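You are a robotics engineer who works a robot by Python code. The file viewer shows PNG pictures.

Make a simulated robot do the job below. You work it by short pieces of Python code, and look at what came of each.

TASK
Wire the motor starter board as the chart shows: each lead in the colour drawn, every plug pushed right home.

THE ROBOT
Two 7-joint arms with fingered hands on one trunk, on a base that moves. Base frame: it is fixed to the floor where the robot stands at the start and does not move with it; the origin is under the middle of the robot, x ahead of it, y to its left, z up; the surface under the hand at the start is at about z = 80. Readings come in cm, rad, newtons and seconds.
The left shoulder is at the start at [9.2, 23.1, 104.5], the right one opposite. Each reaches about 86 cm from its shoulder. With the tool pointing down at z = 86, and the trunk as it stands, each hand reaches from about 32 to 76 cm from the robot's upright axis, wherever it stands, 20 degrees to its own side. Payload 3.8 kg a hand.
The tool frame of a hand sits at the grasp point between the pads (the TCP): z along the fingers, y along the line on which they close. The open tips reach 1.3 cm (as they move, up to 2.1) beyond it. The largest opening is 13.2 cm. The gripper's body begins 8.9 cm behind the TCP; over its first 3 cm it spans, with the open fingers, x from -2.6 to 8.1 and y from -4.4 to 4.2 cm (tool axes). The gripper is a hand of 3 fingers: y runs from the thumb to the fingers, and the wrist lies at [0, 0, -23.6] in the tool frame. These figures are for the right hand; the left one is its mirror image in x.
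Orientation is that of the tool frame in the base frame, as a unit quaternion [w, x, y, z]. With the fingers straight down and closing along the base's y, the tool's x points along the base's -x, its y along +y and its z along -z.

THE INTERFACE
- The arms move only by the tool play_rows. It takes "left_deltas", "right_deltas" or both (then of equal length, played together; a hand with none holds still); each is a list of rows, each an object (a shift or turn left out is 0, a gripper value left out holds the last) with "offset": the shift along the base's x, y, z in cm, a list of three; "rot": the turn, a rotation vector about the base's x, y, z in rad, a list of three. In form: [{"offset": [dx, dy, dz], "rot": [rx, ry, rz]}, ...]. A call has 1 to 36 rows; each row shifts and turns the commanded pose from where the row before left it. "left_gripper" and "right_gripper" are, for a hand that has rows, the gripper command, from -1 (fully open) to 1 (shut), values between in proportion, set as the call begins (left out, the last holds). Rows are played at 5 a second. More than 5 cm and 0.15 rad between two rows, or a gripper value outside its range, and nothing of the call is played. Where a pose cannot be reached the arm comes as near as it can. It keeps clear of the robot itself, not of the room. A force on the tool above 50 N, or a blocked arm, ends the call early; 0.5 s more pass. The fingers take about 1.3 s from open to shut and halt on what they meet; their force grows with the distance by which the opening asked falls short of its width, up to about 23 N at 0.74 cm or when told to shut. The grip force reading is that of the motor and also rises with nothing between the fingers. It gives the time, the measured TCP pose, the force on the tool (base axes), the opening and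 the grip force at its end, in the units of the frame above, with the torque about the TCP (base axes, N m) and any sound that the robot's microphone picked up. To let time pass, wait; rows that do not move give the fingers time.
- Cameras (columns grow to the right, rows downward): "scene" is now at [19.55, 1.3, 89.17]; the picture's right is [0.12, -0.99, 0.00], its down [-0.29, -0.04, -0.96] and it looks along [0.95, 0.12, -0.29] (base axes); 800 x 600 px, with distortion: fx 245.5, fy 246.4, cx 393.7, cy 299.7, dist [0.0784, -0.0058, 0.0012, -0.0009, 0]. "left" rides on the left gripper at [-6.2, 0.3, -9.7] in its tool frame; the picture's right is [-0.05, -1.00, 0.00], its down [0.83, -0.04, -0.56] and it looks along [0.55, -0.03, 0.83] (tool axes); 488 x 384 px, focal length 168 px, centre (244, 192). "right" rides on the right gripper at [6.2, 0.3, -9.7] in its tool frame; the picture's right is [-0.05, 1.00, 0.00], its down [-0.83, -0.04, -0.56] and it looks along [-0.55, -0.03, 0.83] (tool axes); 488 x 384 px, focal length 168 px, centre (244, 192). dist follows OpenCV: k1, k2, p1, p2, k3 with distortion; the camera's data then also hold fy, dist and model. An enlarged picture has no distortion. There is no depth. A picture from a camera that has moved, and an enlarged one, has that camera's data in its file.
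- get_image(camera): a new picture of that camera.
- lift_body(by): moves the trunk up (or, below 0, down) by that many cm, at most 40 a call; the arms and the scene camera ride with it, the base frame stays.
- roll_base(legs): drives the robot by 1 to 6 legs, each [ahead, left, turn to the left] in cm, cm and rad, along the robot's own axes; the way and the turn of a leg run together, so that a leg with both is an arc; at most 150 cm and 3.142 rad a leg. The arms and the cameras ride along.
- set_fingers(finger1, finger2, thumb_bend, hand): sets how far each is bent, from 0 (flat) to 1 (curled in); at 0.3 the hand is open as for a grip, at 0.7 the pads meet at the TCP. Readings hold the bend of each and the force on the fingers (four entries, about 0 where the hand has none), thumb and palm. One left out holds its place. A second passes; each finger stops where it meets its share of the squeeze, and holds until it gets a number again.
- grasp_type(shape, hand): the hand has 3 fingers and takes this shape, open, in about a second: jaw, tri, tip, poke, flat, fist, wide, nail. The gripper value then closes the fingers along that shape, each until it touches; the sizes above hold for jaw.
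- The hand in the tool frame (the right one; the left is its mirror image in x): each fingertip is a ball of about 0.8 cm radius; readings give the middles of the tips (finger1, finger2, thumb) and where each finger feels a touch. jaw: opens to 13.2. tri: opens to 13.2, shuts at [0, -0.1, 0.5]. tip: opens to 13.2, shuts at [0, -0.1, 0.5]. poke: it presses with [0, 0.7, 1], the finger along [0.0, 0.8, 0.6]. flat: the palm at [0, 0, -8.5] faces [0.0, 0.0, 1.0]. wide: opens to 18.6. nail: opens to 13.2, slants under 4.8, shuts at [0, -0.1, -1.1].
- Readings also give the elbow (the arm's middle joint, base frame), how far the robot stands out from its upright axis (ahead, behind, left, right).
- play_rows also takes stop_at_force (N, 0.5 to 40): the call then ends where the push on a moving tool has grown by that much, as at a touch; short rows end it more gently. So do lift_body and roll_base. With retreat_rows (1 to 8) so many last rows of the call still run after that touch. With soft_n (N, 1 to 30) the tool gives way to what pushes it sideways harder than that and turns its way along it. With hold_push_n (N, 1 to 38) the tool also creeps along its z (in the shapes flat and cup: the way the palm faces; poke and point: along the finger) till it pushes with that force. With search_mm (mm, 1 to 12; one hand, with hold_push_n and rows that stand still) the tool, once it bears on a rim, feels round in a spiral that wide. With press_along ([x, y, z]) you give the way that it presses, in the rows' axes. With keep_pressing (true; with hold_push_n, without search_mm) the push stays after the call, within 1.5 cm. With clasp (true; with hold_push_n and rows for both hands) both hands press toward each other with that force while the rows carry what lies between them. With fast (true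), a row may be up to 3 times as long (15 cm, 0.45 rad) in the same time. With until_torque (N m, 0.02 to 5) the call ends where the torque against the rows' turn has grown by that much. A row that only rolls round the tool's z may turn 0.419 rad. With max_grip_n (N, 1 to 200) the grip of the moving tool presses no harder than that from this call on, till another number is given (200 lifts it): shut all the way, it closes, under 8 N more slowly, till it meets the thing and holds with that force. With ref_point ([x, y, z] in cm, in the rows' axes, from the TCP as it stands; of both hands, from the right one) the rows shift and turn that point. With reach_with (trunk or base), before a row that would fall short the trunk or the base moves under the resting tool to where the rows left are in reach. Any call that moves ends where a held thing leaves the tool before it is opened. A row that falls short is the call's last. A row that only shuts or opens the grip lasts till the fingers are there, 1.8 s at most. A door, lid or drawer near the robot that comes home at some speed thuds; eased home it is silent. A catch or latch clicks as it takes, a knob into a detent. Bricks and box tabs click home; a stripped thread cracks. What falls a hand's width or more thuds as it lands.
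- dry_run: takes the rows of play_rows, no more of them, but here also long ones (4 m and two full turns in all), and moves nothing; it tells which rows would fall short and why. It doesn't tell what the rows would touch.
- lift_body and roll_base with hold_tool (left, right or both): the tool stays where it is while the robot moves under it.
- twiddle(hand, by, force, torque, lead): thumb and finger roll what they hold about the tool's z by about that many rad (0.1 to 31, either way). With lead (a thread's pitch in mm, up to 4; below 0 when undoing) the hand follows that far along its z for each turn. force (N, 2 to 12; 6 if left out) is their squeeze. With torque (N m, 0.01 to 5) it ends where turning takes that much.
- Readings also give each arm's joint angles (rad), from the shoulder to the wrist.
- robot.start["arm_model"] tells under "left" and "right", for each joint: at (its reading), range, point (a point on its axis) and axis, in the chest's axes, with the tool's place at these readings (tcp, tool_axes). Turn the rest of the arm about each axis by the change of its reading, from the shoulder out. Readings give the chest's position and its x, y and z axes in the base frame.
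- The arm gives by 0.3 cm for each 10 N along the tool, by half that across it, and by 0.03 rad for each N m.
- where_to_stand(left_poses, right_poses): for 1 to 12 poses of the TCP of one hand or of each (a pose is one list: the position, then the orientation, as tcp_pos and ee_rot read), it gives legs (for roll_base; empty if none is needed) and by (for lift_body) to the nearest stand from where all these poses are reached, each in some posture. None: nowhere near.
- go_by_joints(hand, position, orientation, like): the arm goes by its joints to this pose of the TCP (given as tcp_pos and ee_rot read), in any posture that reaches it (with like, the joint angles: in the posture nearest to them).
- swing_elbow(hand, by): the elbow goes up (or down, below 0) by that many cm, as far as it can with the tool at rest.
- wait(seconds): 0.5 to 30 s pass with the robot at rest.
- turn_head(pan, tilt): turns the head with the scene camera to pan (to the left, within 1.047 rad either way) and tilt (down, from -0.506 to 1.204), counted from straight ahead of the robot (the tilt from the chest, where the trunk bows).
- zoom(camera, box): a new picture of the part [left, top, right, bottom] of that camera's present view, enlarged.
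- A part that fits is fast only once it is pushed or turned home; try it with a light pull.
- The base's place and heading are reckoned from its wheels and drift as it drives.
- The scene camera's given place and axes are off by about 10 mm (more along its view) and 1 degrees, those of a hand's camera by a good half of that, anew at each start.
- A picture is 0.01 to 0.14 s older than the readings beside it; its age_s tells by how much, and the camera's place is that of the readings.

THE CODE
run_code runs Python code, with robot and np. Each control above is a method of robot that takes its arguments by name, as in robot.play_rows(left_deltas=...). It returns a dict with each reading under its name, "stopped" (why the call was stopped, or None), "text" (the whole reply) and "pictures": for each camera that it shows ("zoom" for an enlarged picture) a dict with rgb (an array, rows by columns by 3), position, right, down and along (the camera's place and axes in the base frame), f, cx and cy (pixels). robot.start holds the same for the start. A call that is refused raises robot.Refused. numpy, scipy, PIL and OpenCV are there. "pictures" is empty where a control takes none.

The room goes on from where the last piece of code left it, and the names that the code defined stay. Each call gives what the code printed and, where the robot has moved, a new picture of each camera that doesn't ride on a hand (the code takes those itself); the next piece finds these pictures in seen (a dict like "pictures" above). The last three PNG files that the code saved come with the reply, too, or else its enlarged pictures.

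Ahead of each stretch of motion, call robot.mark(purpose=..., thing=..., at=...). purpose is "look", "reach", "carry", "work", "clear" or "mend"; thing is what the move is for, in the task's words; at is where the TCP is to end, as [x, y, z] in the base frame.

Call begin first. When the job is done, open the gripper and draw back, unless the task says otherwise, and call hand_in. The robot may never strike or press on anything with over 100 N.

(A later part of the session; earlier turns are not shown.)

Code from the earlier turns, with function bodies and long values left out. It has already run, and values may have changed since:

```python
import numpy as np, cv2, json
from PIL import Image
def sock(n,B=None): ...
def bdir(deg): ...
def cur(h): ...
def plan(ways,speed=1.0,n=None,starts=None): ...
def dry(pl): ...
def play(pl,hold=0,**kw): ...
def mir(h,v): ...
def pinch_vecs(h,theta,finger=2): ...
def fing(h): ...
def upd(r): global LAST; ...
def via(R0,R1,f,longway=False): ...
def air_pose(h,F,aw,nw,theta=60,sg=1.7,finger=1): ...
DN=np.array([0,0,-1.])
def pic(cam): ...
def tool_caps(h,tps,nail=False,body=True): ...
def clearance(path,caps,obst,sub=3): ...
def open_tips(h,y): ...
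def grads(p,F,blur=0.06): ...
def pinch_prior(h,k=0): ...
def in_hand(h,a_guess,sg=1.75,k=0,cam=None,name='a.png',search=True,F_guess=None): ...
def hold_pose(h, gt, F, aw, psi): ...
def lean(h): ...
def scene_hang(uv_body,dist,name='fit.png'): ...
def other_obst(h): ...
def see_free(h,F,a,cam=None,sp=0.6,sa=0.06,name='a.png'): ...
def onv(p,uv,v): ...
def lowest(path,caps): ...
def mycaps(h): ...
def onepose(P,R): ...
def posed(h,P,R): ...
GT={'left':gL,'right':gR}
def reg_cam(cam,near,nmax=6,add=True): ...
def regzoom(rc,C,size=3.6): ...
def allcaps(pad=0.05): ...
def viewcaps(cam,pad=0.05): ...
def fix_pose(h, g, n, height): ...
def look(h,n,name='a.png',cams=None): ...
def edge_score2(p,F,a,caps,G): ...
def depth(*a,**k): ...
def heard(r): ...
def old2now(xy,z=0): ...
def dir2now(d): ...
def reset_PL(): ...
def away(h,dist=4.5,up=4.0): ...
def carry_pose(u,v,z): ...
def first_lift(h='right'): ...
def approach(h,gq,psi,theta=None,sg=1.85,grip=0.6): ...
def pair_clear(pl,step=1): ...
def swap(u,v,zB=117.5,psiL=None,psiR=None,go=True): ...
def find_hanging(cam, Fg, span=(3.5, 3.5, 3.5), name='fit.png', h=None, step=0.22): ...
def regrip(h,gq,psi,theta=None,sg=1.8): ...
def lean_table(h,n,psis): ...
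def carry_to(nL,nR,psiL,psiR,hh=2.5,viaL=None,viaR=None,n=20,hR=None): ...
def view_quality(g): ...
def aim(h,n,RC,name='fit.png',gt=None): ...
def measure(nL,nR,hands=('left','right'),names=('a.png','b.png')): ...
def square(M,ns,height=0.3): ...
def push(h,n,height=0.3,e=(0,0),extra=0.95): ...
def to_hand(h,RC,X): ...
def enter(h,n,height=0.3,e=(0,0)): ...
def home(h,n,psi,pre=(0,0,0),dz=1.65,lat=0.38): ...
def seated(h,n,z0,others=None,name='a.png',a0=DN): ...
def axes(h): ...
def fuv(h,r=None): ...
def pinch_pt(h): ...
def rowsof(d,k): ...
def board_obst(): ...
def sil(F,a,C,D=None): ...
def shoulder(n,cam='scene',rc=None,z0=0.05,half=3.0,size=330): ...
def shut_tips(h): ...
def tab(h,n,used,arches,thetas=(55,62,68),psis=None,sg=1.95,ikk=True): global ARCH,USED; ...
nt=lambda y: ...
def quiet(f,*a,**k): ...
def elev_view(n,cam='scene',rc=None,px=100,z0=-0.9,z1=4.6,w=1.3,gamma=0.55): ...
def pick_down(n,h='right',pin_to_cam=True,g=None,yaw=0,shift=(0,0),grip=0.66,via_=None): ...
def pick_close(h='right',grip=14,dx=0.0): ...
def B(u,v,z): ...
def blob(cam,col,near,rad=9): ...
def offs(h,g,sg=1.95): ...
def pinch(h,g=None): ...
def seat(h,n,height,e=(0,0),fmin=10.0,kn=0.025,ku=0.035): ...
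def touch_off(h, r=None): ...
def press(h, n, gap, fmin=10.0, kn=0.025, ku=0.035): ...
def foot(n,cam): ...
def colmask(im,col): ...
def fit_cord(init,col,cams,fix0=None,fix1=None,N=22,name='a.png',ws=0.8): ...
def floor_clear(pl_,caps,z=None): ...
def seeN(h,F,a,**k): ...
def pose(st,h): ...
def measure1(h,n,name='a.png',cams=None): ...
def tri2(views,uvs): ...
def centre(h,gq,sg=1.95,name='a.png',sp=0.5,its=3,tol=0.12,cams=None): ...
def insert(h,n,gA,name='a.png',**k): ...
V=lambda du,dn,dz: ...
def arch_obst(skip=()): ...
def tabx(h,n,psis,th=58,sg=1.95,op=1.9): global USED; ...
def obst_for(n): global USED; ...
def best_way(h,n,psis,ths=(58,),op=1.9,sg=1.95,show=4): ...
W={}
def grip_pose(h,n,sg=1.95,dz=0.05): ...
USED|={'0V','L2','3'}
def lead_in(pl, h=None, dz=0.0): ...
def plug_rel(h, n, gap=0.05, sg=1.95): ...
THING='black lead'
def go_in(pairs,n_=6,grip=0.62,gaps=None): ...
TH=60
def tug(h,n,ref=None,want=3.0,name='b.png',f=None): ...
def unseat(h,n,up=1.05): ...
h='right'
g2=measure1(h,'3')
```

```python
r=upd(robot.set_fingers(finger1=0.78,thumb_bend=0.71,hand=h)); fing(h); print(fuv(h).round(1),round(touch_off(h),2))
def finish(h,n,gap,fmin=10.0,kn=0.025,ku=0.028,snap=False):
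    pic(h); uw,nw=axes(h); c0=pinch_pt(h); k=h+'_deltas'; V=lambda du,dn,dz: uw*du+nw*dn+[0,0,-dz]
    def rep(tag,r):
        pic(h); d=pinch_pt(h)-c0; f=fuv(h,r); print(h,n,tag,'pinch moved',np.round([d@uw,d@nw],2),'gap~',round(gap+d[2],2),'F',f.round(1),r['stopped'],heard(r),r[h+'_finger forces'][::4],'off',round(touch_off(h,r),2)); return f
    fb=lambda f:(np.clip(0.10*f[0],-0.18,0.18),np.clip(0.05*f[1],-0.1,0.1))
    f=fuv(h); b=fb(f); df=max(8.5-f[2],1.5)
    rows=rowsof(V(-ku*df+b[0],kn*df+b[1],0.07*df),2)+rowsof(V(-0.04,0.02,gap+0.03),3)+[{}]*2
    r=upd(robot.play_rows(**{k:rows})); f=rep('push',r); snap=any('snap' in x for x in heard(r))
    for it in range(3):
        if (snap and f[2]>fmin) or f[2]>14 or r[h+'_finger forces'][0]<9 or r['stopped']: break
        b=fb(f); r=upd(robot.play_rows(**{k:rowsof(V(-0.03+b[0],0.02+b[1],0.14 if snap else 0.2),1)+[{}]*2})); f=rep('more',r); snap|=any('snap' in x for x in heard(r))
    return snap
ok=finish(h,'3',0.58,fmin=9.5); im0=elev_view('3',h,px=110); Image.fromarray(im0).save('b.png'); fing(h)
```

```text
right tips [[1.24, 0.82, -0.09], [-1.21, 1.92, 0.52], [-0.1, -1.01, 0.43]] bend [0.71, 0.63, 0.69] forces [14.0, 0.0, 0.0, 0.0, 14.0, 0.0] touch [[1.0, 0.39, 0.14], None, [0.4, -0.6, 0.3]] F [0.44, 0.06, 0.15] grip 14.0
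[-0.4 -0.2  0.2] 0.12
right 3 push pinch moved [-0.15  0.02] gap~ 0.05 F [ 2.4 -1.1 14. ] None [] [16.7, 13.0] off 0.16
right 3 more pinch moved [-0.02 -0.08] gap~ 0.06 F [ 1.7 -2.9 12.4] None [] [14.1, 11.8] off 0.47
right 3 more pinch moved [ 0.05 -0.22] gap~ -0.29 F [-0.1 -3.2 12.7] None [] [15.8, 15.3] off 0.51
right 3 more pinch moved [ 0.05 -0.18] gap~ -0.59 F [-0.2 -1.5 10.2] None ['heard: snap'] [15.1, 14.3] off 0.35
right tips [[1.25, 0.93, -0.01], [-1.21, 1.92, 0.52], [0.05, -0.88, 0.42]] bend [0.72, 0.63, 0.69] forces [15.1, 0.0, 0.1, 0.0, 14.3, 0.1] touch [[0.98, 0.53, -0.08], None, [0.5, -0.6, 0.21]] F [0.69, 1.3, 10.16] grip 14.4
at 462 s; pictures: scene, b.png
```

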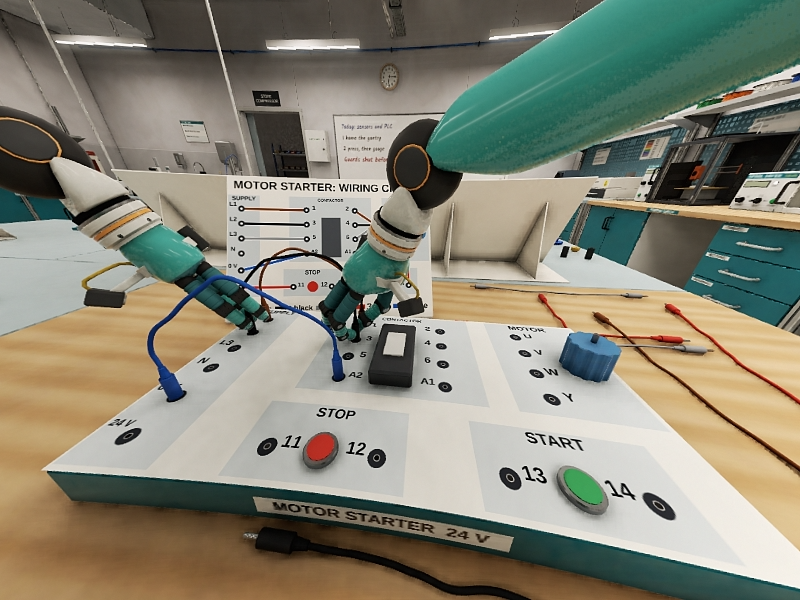

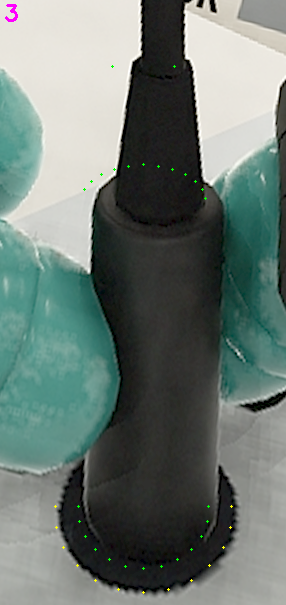

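```python
def tug(h,n,ref=None,want=3.2,name='b.png',f=None):
    pic(h); uw,nw=axes(h); V=lambda du,dn,dz: uw*du+nw*dn+[0,0,-dz]; k=h+'_deltas'; f=fuv(h) if f is None else f; c0=pinch_pt(h)
    ims=[elev_view(n,h,px=110) if ref is None else ref]
    robot.mark(purpose='work',thing=f'{THING}: light pull on the plug in {n}',at=[float(x) for x in cur(h)[0]+[0,0,0.2]])
    df=max(f[2]-1.0,0); lat=V(0.008*df+np.clip(0.08*f[0],-0.12,0.12),-0.013*df+np.clip(0.05*f[1],-0.08,0.08),0)
    rows=(rowsof(lat+[0,0,df/20],2) if df>1 else rowsof(lat+[0,0,0.05],1))+rowsof([0,0,0.63],9)+[{}]
    r=upd(robot.play_rows(**{k:rows},stop_at_force=float(np.clip(f[2]+want,0.5,40)))); pic(h); f=fuv(h); rose=(pinch_pt(h)-c0)[2]
    print(h,n,'pull:',(r['stopped'] or 'NO STOP')[:34],f.round(1),'rose',round(rose,2),heard(r))
    ims.append(elev_view(n,h,px=110)); Image.fromarray(np.hstack(ims)).save(name)
    return r['stopped'] is not None
held3=tug('right','3',im0)
```

```text
right 3 pull: NO STOP [ 0.8 -0.  -5.3] rose 0.18 []
at 464 s; pictures: scene, b.png
```

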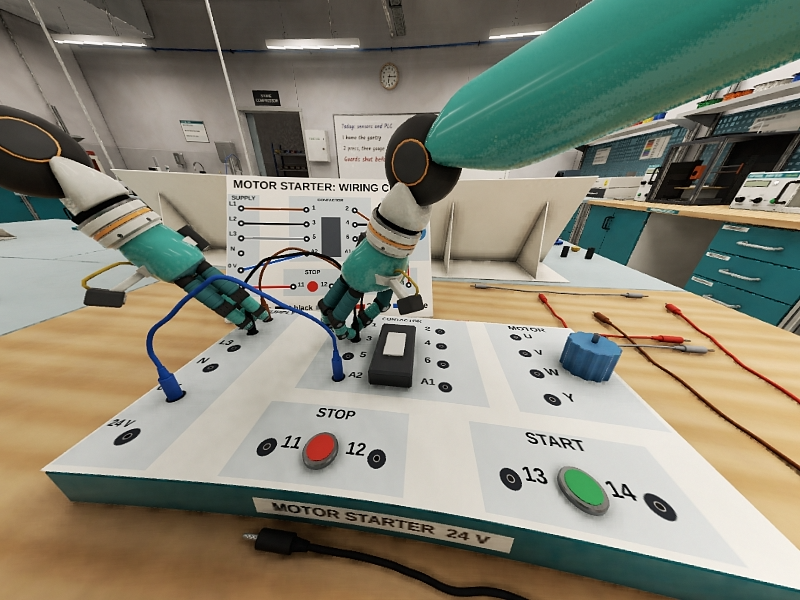

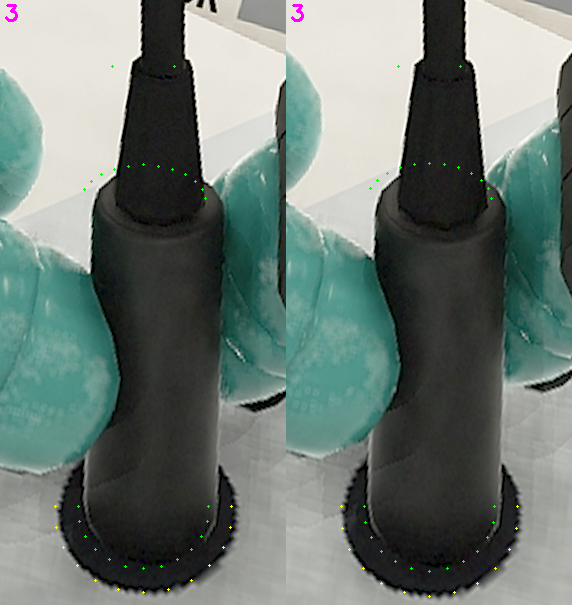

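```python
THING='brown lead'; W['L1']['psi']=115
PL_,RL_,dL=grip_pose('left','L1'); PR_,RR_,dR=grip_pose('right','1'); Pl,Rl=cur('left'); P0,R0=cur('right')
pl=plan({'left':[(Pl+W['L2']['d']*3.6,Rl),(Pl+bdir(70)*5.5+[0,0,5.5],via(Rl,RL_,0.4)),(PL_+dL*3.8,RL_)],
         'right':[(P0+W['3']['d']*3.4+[0,0,0.6],R0),(P0+bdir(-80)*5+[0,0,6],via(R0,RR_,0.4)),(PR_+dR*3.8,RR_)]},n=13)
t=dry(pl); print(t,pair_clear(pl))
USED-={'L2','3'}
for h in pl:
    cp=tool_caps(h,open_tips(h,2.1)); p_=(pl[h][0][1:],pl[h][1][1:]); print(h,clearance(p_,cp,board_obst()),clearance(p_,cp,arch_obst()),clearance(p_,cp,[(sock(n)+[0,0,0.6],sock(n)+[0,0,2.2],0.59) for n in ('L2','3')]))
USED|={'L2','3'}
assert 'every row' in t
robot.mark(purpose='clear',thing='black lead',at=[float(x) for x in PR_+dR*3.8])
r=play(lead_in(pl,'right',0.15),hold=1,left_gripper=0.62,right_gripper=0.62); print(heard(r))
Image.fromarray(np.hstack([elev_view('L1','left',px=110),elev_view('1','right',px=110),elev_view('L2','left',px=110),elev_view('3','right',px=110)])).save('b.png')
Image.fromarray(np.hstack([np.asarray(pic(c)['rgb']).astype(np.uint8) for c in ('left','right')])).resize((1708,672),Image.LANCZOS).save('c.png')
```

```text
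every row is in reach (9.14, 0)
left (1.62, {'row': np.float64(0.0), 'cap': 10, 'ob': 31}) (0.47, {'row': np.float64(1.0), 'cap': 5, 'ob': 8}) (0.88, {'row': np.float64(0.0), 'cap': 10, 'ob': 0})
right (0.87, {'row': np.float64(0.0), 'cap': 10, 'ob': 30}) (0.72, {'row': np.float64(2.0), 'cap': 5, 'ob': 15}) (0.58, {'row': np.float64(0.3), 'cap': 10, 'ob': 1})
left at [70.55 60.65 93.01] off [-0.25 -0.15 -0.15] ang 0.46 F [-0.6, -0.3, 0.0] q [ 1.36  0.87 -1.04  0.56 -1.07  1.71  0.12]
right at [65.58 37.69 93.27] off [-0.08 -0.22  0.1 ] ang 0.26 F [-0.5, 0.7, 0.7] q [ 1.54  0.48 -1.26  0.96  2.08 -1.14 -2.28]
[]
at 469 s; pictures: scene, b.png, c.png
```

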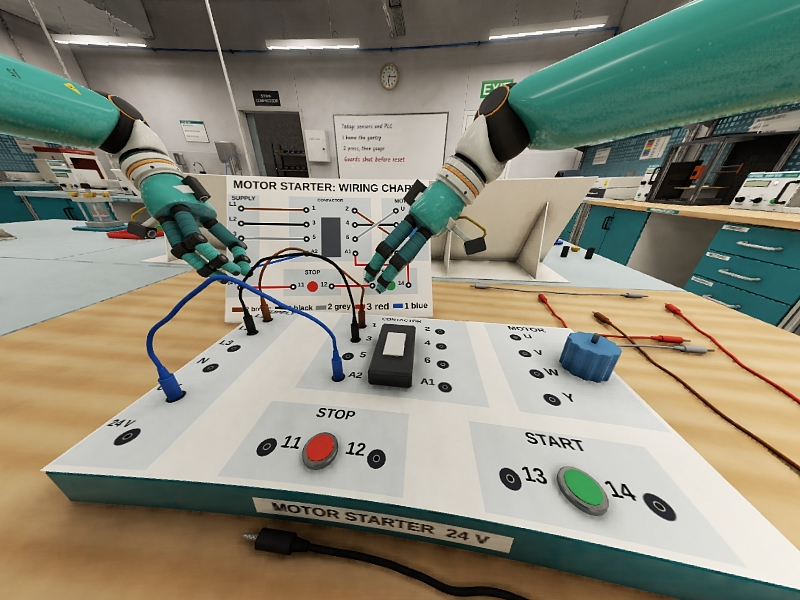

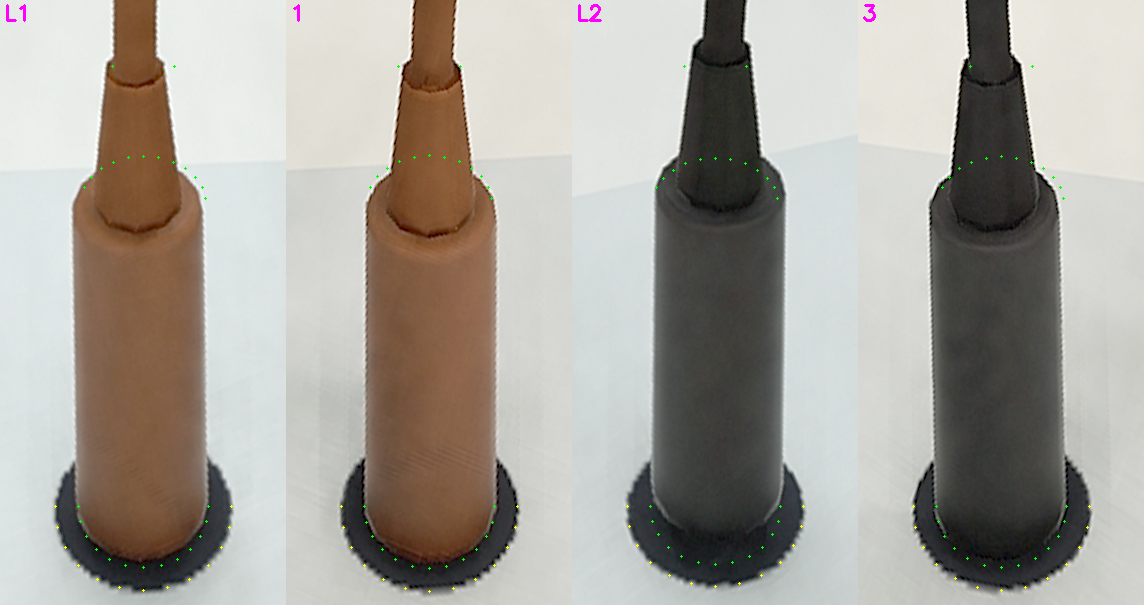

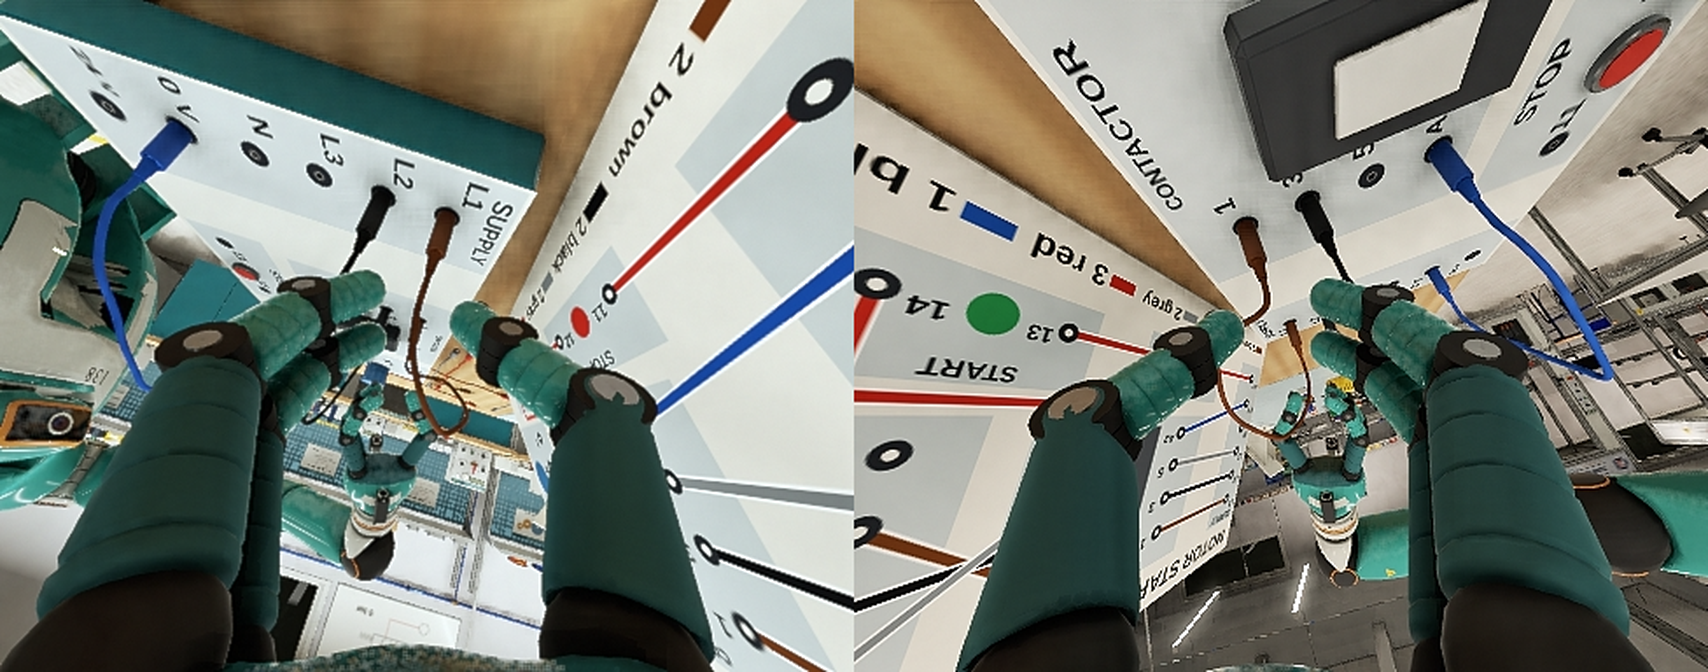

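```python
TH=52
go_in({'left':'L1','right':'1'},n_=7)
for h,n in (('left','L1'),('right','1')): fing(h)
Image.fromarray(np.hstack([np.asarray(pic(c)['rgb']).astype(np.uint8) for c in ('left','right')])).resize((1708,672),Image.LANCZOS).save('c.png')
```

```text
None [None, [[0.76, 4.13, -0.39], None, None]]
left L1 off (a,n,u) [-0.   -0.1  -0.02] 2
right 1 off (a,n,u) [ 0.04 -0.19 -0.02] 1
left L1 off (a,n,u) [-0.01 -0.1  -0.01]
right 1 off (a,n,u) [ 0.02 -0.09  0.04]
left tips [[-1.17, 2.0, 0.52], [1.14, 1.99, 0.61], [0.04, -2.24, 0.45]] bend [0.63, 0.62, 0.62] forces [0.0, 0.0, 0.0, 0.0, 0.1, 0.1] touch None F [0.16, 0.32, 0.1] grip 0.1
right tips [[1.15, 2.01, 0.45], [-1.29, 2.13, 0.53], [0.03, -2.26, 0.37]] bend [0.63, 0.62, 0.62] forces [1.9, 0.0, 0.0, 0.0, 0.0, 0.0] touch [[0.86, 4.07, -0.39], None, None] F [0.63, -2.41, 0.89] grip 0.0
at 471 s; pictures: scene, c.png
```

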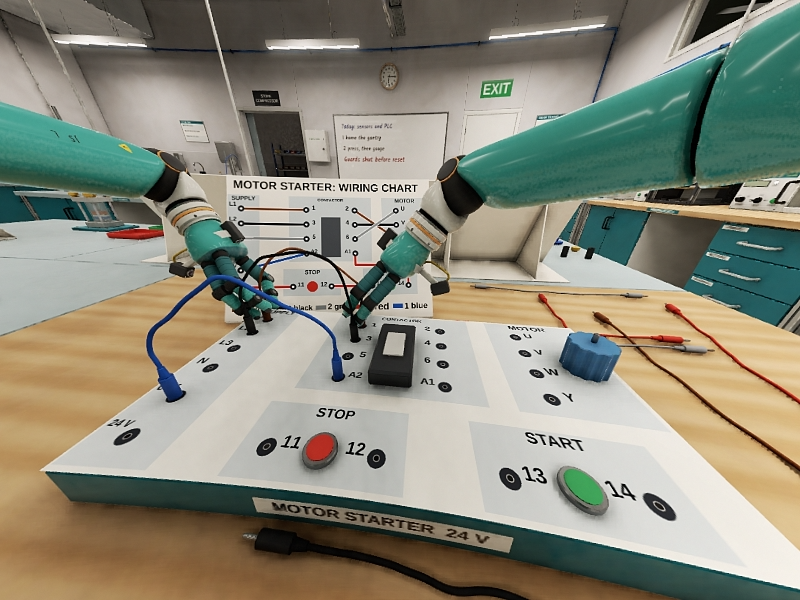

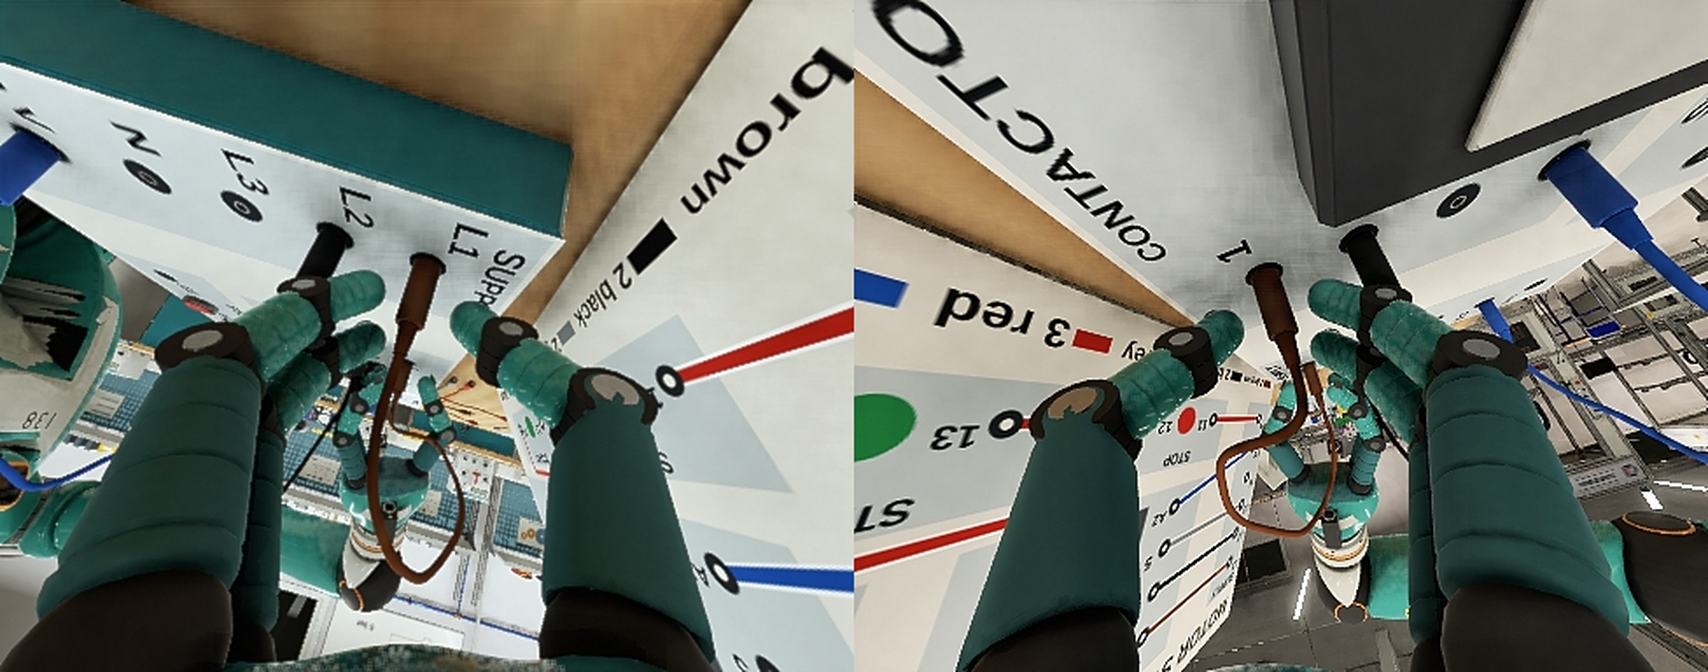

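```python
def tool_caps(h,tps,nail=False,body=True):
    caps=[]
    for t in tps:
        t=np.array(t,float); sg=1 if abs(t[0])>0.6 else -1; y=t[1]*sg; rt=0.77 if sg>0 else 0.88
        if nail: d=np.array([t[0],sg*(y+2.55),t[2]-0.7]); p=np.array([t[0],sg*(0.6*y+4.6),-4.8])
        else: d=np.array([t[0],sg*(y+1.5),t[2]-1.85]); p=np.array([t[0],sg*(0.6*y+3.1),-5.2])
        b=np.array([t[0],sg*3.0,-10])
        caps+=[(t,d,rt),(d,d,1.12),(d,p,1.05),(p,p,1.4),(p,b,1.25)]
    if body:
        m=lambda v:mir(h,v)
        caps+=[(m([0,-2,-11.5]),m([0,2,-11.5]),2.8),(m([0,0,-13]),m([0,0,-25]),3.9),(m([6.5,0,-11]),m([6.5,0,-11]),2.1),(m([3,0,-12.5]),m([6.5,0,-11]),1.0),(m([-4.3,0,-13]),m([-4.3,0,-17]),1.7)]
    return caps
P,R=cur('right'); print('model says',clearance(onepose(P,R),mycaps('right'),[(sock('3'),sock('3')+[0,0,2.3],0.6)]))
def slow_pull(h,n,ref,want=2.8,name=None):
    pic(h); uw,nw=axes(h); f=fuv(h); c0=pinch_pt(h); lat=uw*np.clip(0.08*f[0],-0.12,0.12)+nw*np.clip(0.05*f[1],-0.08,0.08)
    robot.mark(purpose='work',thing=f'{THING}: light pull on the plug in {n}',at=[float(x) for x in cur(h)[0]+[0,0,0.2]])
    r=upd(robot.play_rows(**{h+'_deltas':rowsof(lat+[0,0,0.06],1)+rowsof([0,0,0.42],7)},stop_at_force=want)); pic(h); f2=fuv(h); rose=(pinch_pt(h)-c0)[2]
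    print(h,n,'from',f.round(1),'pull:',(r['stopped'] or 'NO STOP')[:34],f2.round(1),'rose',round(rose,2),heard(r))
    im=np.hstack([ref,elev_view(n,h,px=110)])
    if name: Image.fromarray(im).save(name)
    return r['stopped'] is not None,im
ims=[]
for h,n in (('right','1'),('left','L1')):
    ref=elev_view(n,h,px=110); pinch(h); print(round(touch_off(h),2)); ims.append(slow_pull(h,n,ref)[1])
Image.fromarray(np.hstack(ims)).save('b.png')
```

```text
model says (0.34, {'row': np.float64(0.0), 'cap': 0, 'ob': 0})
right tips [[1.23, 1.24, 0.25], [-1.29, 2.13, 0.53], [0.05, -0.95, 0.36]] bend [0.69, 0.62, 0.7] forces [6.1, 0.0, 0.0, 0.1, 7.2, 0.1] touch [[0.99, 0.54, 0.17], None, [0.4, -0.44, 0.33]] F [0.24, -0.24, 0.36] grip 6.5
0.18
right 1 from [-0.2  0.3  0.4] pull: stopped in row 5 (right hand): the [-0.2 -0.3  0. ] rose 0.05 []
left tips [[-1.23, 1.03, 0.18], [1.14, 1.99, 0.61], [0.04, -0.93, 0.41]] bend [0.7, 0.62, 0.7] forces [13.3, 0.0, 0.1, 0.1, 12.5, 0.0] touch [[-0.87, 0.56, 0.37], None, [-0.17, -0.2, 0.42]] F [-0.13, 0.23, 0.26] grip 12.7
-0.29
left L1 from [0.2 0.1 0.3] pull: stopped in row 3 (left hand): the  [0.9 0.6 0. ] rose 0.05 []
at 477 s; pictures: scene, b.png
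```

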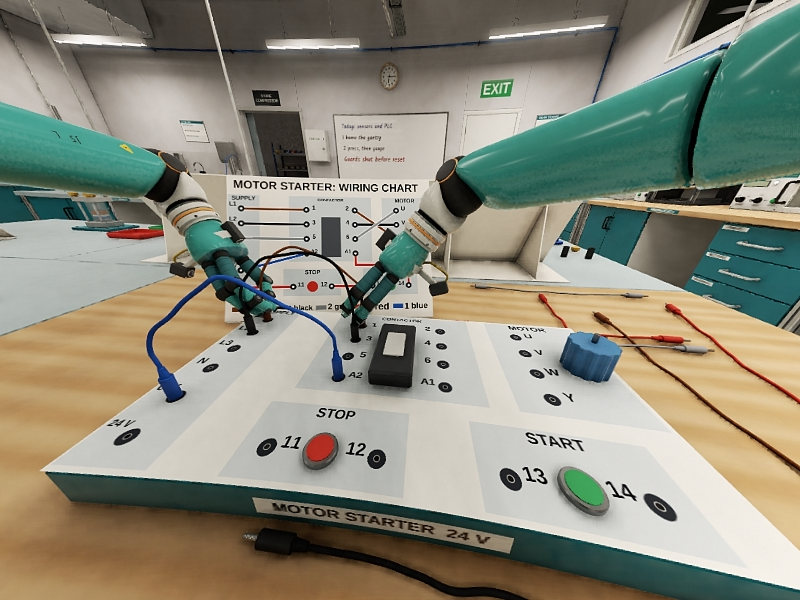

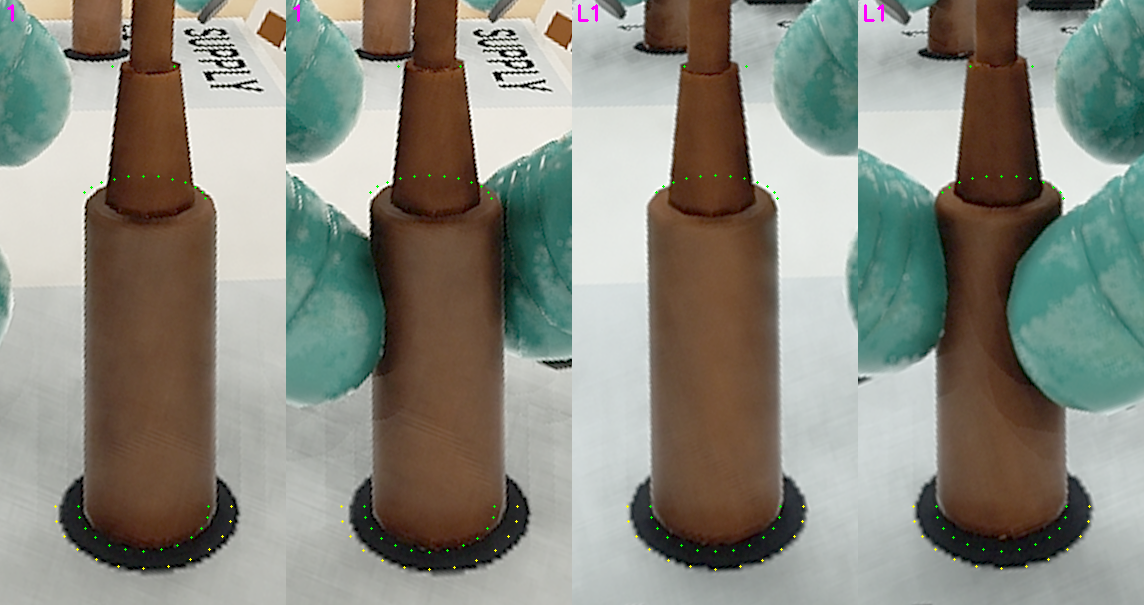

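```python
h='left'; r=upd(robot.set_fingers(finger1=0.78,thumb_bend=0.708,hand=h)); fing(h); pic(h); f=fuv(h); print(f.round(1),round(touch_off(h),2)); ref=elev_view('L1',h,px=110)
uw,nw=axes(h); V=lambda du,dn,dz: uw*du+nw*dn+[0,0,-dz]; c0=pinch_pt(h)
robot.mark(purpose='work',thing='brown lead: press the plug in L1 home',at=[float(x) for x in cur(h)[0]-[0,0,0.15]])
r=upd(robot.play_rows(left_deltas=rowsof(V(-0.25+np.clip(0.1*f[0],-0.15,0.15),0.15,0.7),4)+[{}]*2)); pic(h); f=fuv(h); print(f.round(1),(pinch_pt(h)-c0).round(2),heard(r),round(touch_off(h),2))
if f[2]<10:
    r=upd(robot.play_rows(left_deltas=rowsof(V(-0.03+np.clip(0.1*f[0],-0.15,0.15),np.clip(0.05*f[1],-0.1,0.1),(11-f[2])/15),1)+[{}]*2)); pic(h); f=fuv(h); print(f.round(1),(pinch_pt(h)-c0).round(2),heard(r),round(touch_off(h),2))
Image.fromarray(np.hstack([ref,elev_view('L1',h,px=110)])).save('b.png')
```

```text
left tips [[-1.21, 0.83, 0.11], [1.14, 1.99, 0.61], [0.01, -1.22, 0.41]] bend [0.71, 0.62, 0.69] forces [12.6, 0.0, 0.1, 0.1, 10.2, 0.0] touch [[-0.78, 0.52, 0.49], None, [-0.25, -0.49, 0.5]] F [-2.05, 0.74, 0.02] grip 11.1
[ 2.1 -0.6  0. ] -0.51
[ 2.2 -1.3  8.1] [-0.05  0.13 -0.27] [] -0.41
[2.2 0.1 8.8] [-0.06  0.13 -0.46] [] -0.65
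at 480 s; pictures: scene, b.png
```

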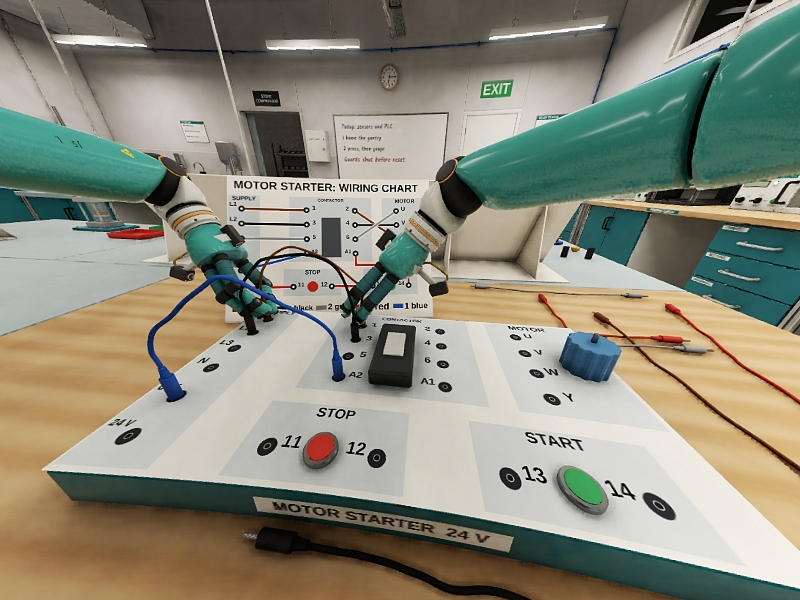

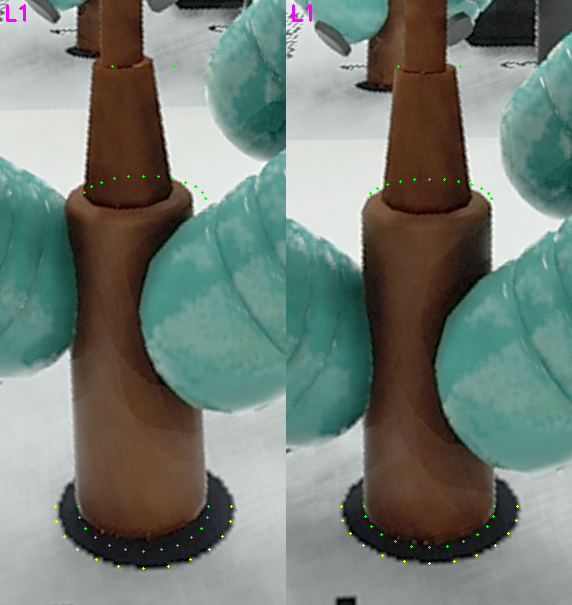

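```python
P0,R0=cur('right'); Pl,Rl=cur('left')
Fh,e,k=plug_rel('left','L1'); Pg,Rg=air_pose('left',Fh,DN,bdir(W['L1']['psi']),theta=W['L1']['th'],sg=2.0); print(Pg-Pl,k)
tgtL=Pg+[0,0,0.5]+V(0.12,-0.15,0)   # the arm is still wound up by the push
pl=plan({'right':[(P0+W['1']['d']*3.8,R0)],'left':[(tgtL,Rl)]},n=6)
robot.mark(purpose='mend',thing='brown lead: take the plug in L1 anew',at=[float(x) for x in Pg])
r=play(pl,hold=2,left_gripper=0.61,right_gripper=0.67); print(heard(r)); fing('left')
Fh,e,k=plug_rel('left','L1'); print(e.round(2),k)
Image.fromarray(np.hstack([elev_view('L1','left',px=110),elev_view('1','right',px=110),elev_view('3','right',px=110)])).save('b.png')
```

```text
[ 0.00498571 -0.2521003   0.54328254] 2
right at [65.6  37.9  93.25] off [-0.05 -0.22  0.2 ] ang 0.2 F [0.1, -0.09, 0.03] q [ 1.53  0.47 -1.24  0.96  2.05 -1.14 -2.27]
left at [69.64 56.87 87.19] off [ 0.21 -0.17 -0.47] ang 0.19 F [-0.02, 0.11, -0.16] q [ 1.28  0.81 -1.05  0.63 -1.08  1.58  0.13]
[]
left tips [[-1.22, 2.09, 0.58], [1.22, 2.1, 0.5], [-0.06, -2.22, 0.42]] bend [0.62, 0.62, 0.62] forces [0.1, 0.1, 0.1, 0.1, 0.0, 0.0] touch None F [-0.02, 0.11, -0.16] grip 0.0
[ 0.08  0.08 -0.  ] 2
at 483 s; pictures: scene, b.png
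```

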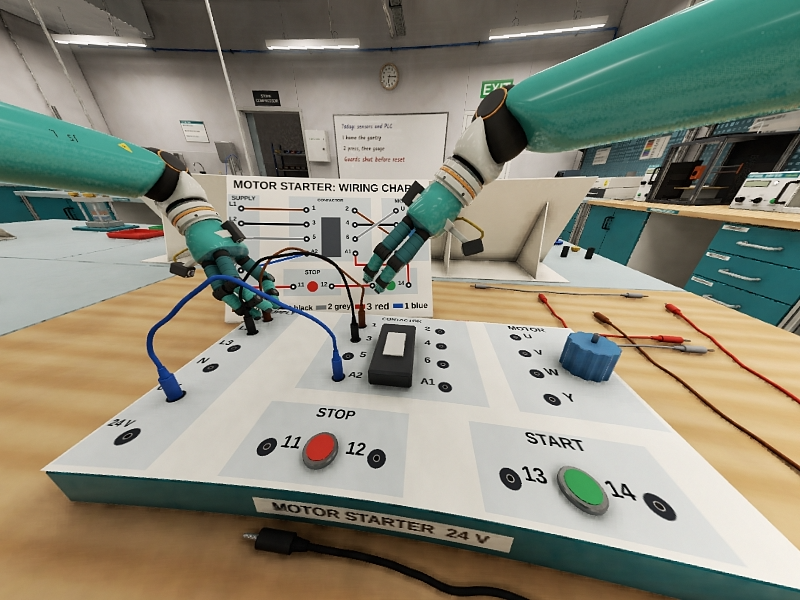

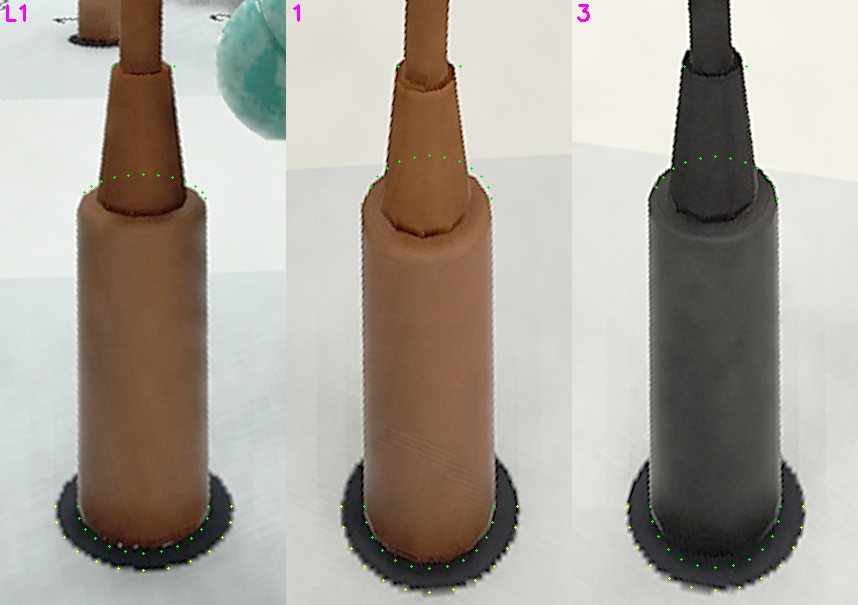

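```python
h='left'; ref=elev_view('L1',h,px=110); pinch(h); print(round(touch_off(h),2)); okL,im=slow_pull(h,'L1',ref,want=3.8,name='b.png')
```

```text
left tips [[-1.18, 0.99, 0.23], [1.22, 2.1, 0.5], [-0.06, -0.97, 0.51]] bend [0.7, 0.62, 0.7] forces [11.5, 0.1, 0.0, 0.0, 12.1, 0.1] touch [[-0.87, 0.6, 0.29], None, [-0.24, -0.46, 0.37]] F [-0.87, -0.1, 0.17] grip 11.8
-0.1
left L1 from [ 0.6 -0.6  0.2] pull: stopped in row 7 (left hand): the  [-1.3  0.2 -0.1] rose 0.04 []
at 486 s; pictures: scene, b.png
```

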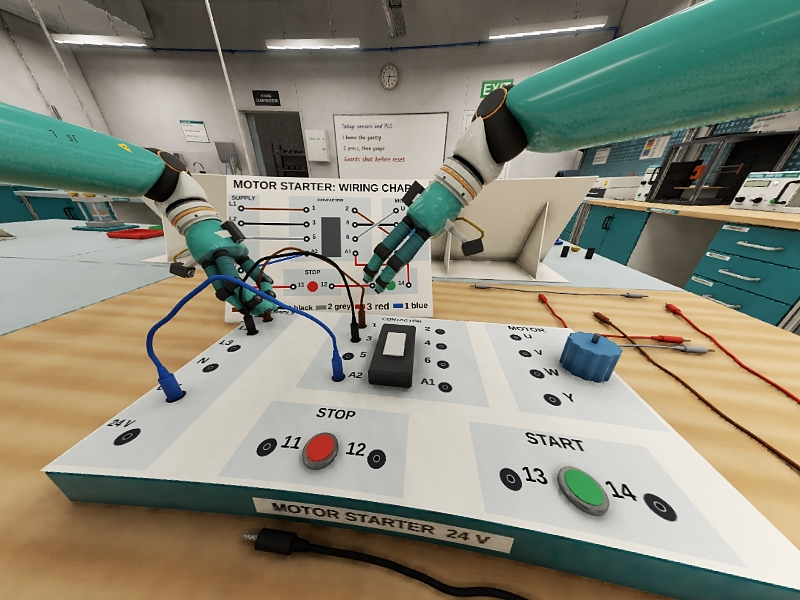

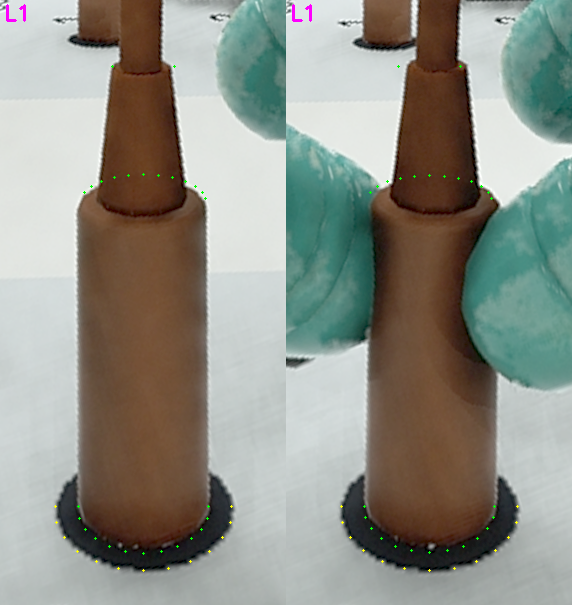

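```python
THING='black lead'; TH=58
PL_,RL_,dL=grip_pose('left','L2',dz=0.17); Pl,Rl=cur('left')
pl=plan({'left':[(Pl+W['L1']['d']*3.4,Rl),(Pl+bdir(80)*5.5+[0,0,5.5],via(Rl,RL_,0.6)),(PL_+dL*3.5,RL_)]},n=11)
USED-={'L1'}; cp=tool_caps('left',open_tips('left',2.0)); print(dry(pl),clearance((pl['left'][0][1:],pl['left'][1][1:]),cp,board_obst()),clearance((pl['left'][0][1:],pl['left'][1][1:]),cp,arch_obst())); USED|={'L1'}
robot.mark(purpose='mend',thing='black lead: its plug in L2',at=[float(x) for x in PL_])
r=play(lead_in(pl),left_gripper=0.63)
go_in({'left':'L2'},gaps={'L2':0.17},grip=0.6)
ref=elev_view('L2','left',px=110); pinch('left'); print(round(touch_off('left'),2),fuv('left').round(1))
```

```text
every row is in reach (0.37, {'row': np.float64(0.0), 'cap': 6, 'ob': 34}) (0.02, {'row': np.float64(0.0), 'cap': 6, 'ob': 8})
left at [64.07 61.04 90.12] off [-0.01  0.06  0.13] ang 0.24 F [0.4, 0.8, 0.0] q [ 1.03  1.44 -1.06  1.75 -1.27  0.84  1.32]
None [None]
left L2 off (a,n,u) [-0.1   0.02  0.03] 3
left tips [[-1.24, 1.0, 0.17], [1.21, 2.02, 0.59], [-0.06, -1.0, 0.53]] bend [0.7, 0.62, 0.7] forces [12.2, 0.1, 0.0, 0.1, 12.2, 0.0] touch [[-0.87, 0.48, 0.21], None, [-0.3, -0.54, 0.41]] F [-0.3, -0.57, 0.29] grip 11.5
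-0.02 [ 0.4 -0.5  0.3]
at 493 s; pictures: scene, 2141_zoom.png, 2142_zoom.png, 2143_zoom.png
```

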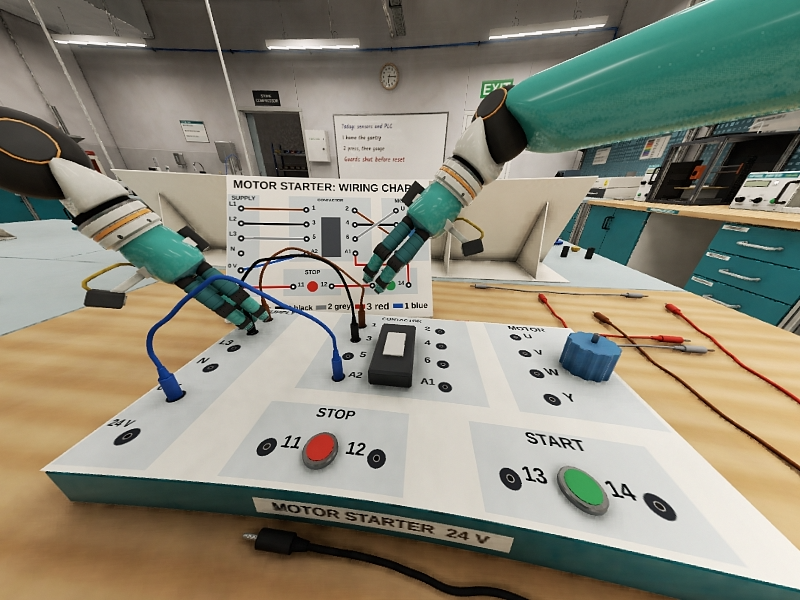

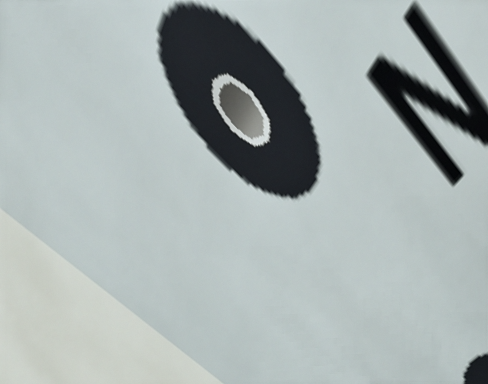

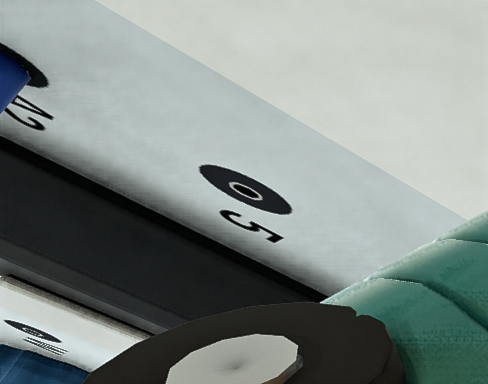

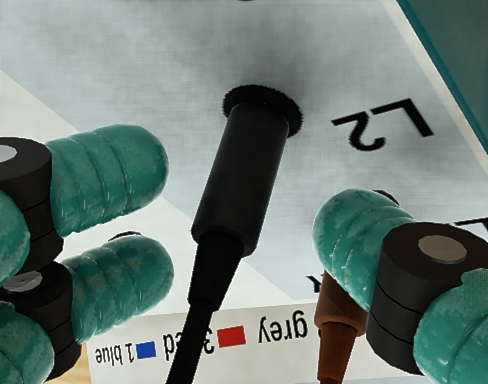

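```python
def ease_off(h,f=None):
    uw,nw=axes(h); f=fuv(h) if f is None else f; df=max(f[2]-0.5,0)
    d=uw*(0.006*df+np.clip(0.08*f[0],-0.12,0.12))+nw*(-0.012*df+np.clip(0.05*f[1],-0.08,0.08))+[0,0,df/17.5]
    r=upd(robot.play_rows(**{h+'_deltas':rowsof(d,2)+[{}]*2})); pic(h); f=fuv(h); print(h,'eased',f.round(1),heard(r)); return f
h='left'; uw,nw=axes(h); V=lambda du,dn,dz: uw*du+nw*dn+[0,0,-dz]; c0=pinch_pt(h); f=fuv(h)
robot.mark(purpose='work',thing='black lead: press the plug in L2 home',at=[float(x) for x in cur(h)[0]-[0,0,0.2]])
r=upd(robot.play_rows(left_deltas=rowsof(V(-0.13,0.14,0.8),4)+[{}]*2)); pic(h); f=fuv(h); print(f.round(1),(pinch_pt(h)-c0).round(2),heard(r),round(touch_off(h),2))
if f[2]<9.5:
    r=upd(robot.play_rows(left_deltas=rowsof(V(-0.02+np.clip(0.1*f[0],-0.15,0.15),np.clip(0.05*f[1],-0.1,0.1),(11.5-f[2])/14),1)+[{}]*2)); pic(h); f=fuv(h); print(f.round(1),(pinch_pt(h)-c0).round(2),heard(r),round(touch_off(h),2))
im1=elev_view('L2',h,px=110); Image.fromarray(np.hstack([ref,im1])).save('b.png')
```

```text
[ 1.7 -0.4  8.5] [-0.17 -0.08 -0.08] [] 0.09
[ 0.3 -0.2  9.5] [-0.13 -0.21 -0.07] [] 0.12
at 495 s; pictures: scene, b.png
```

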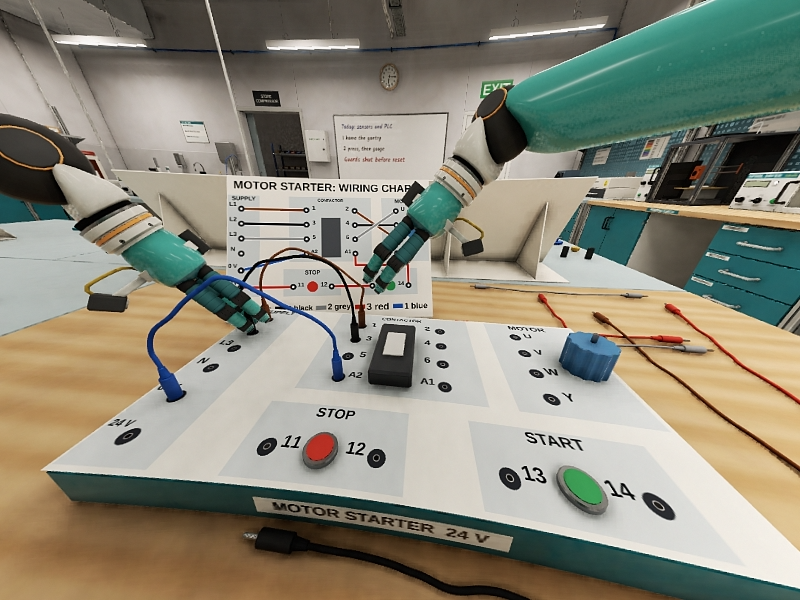

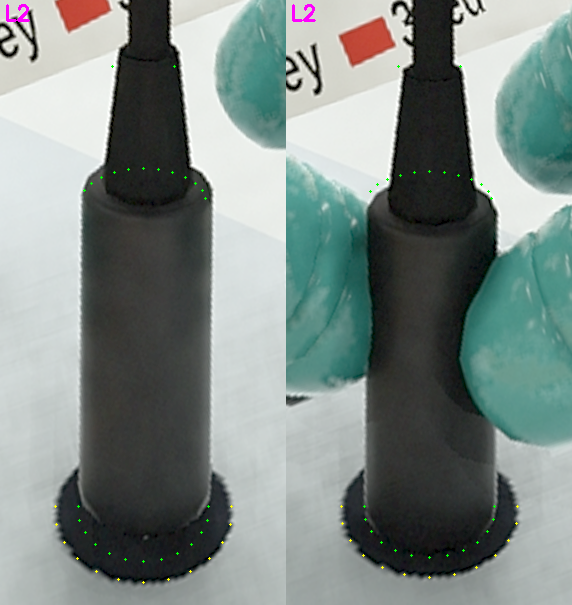

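```python
ease_off('left'); okL,im=slow_pull('left','L2',im1,want=3.4,name='b.png')
```

```text
left eased [-2.  -1.2  1.7] []
left L2 from [-2.  -1.2  1.7] pull: NO STOP [ 1.2  0.9 -2.5] rose 0.06 []
at 498 s; pictures: scene, b.png
```

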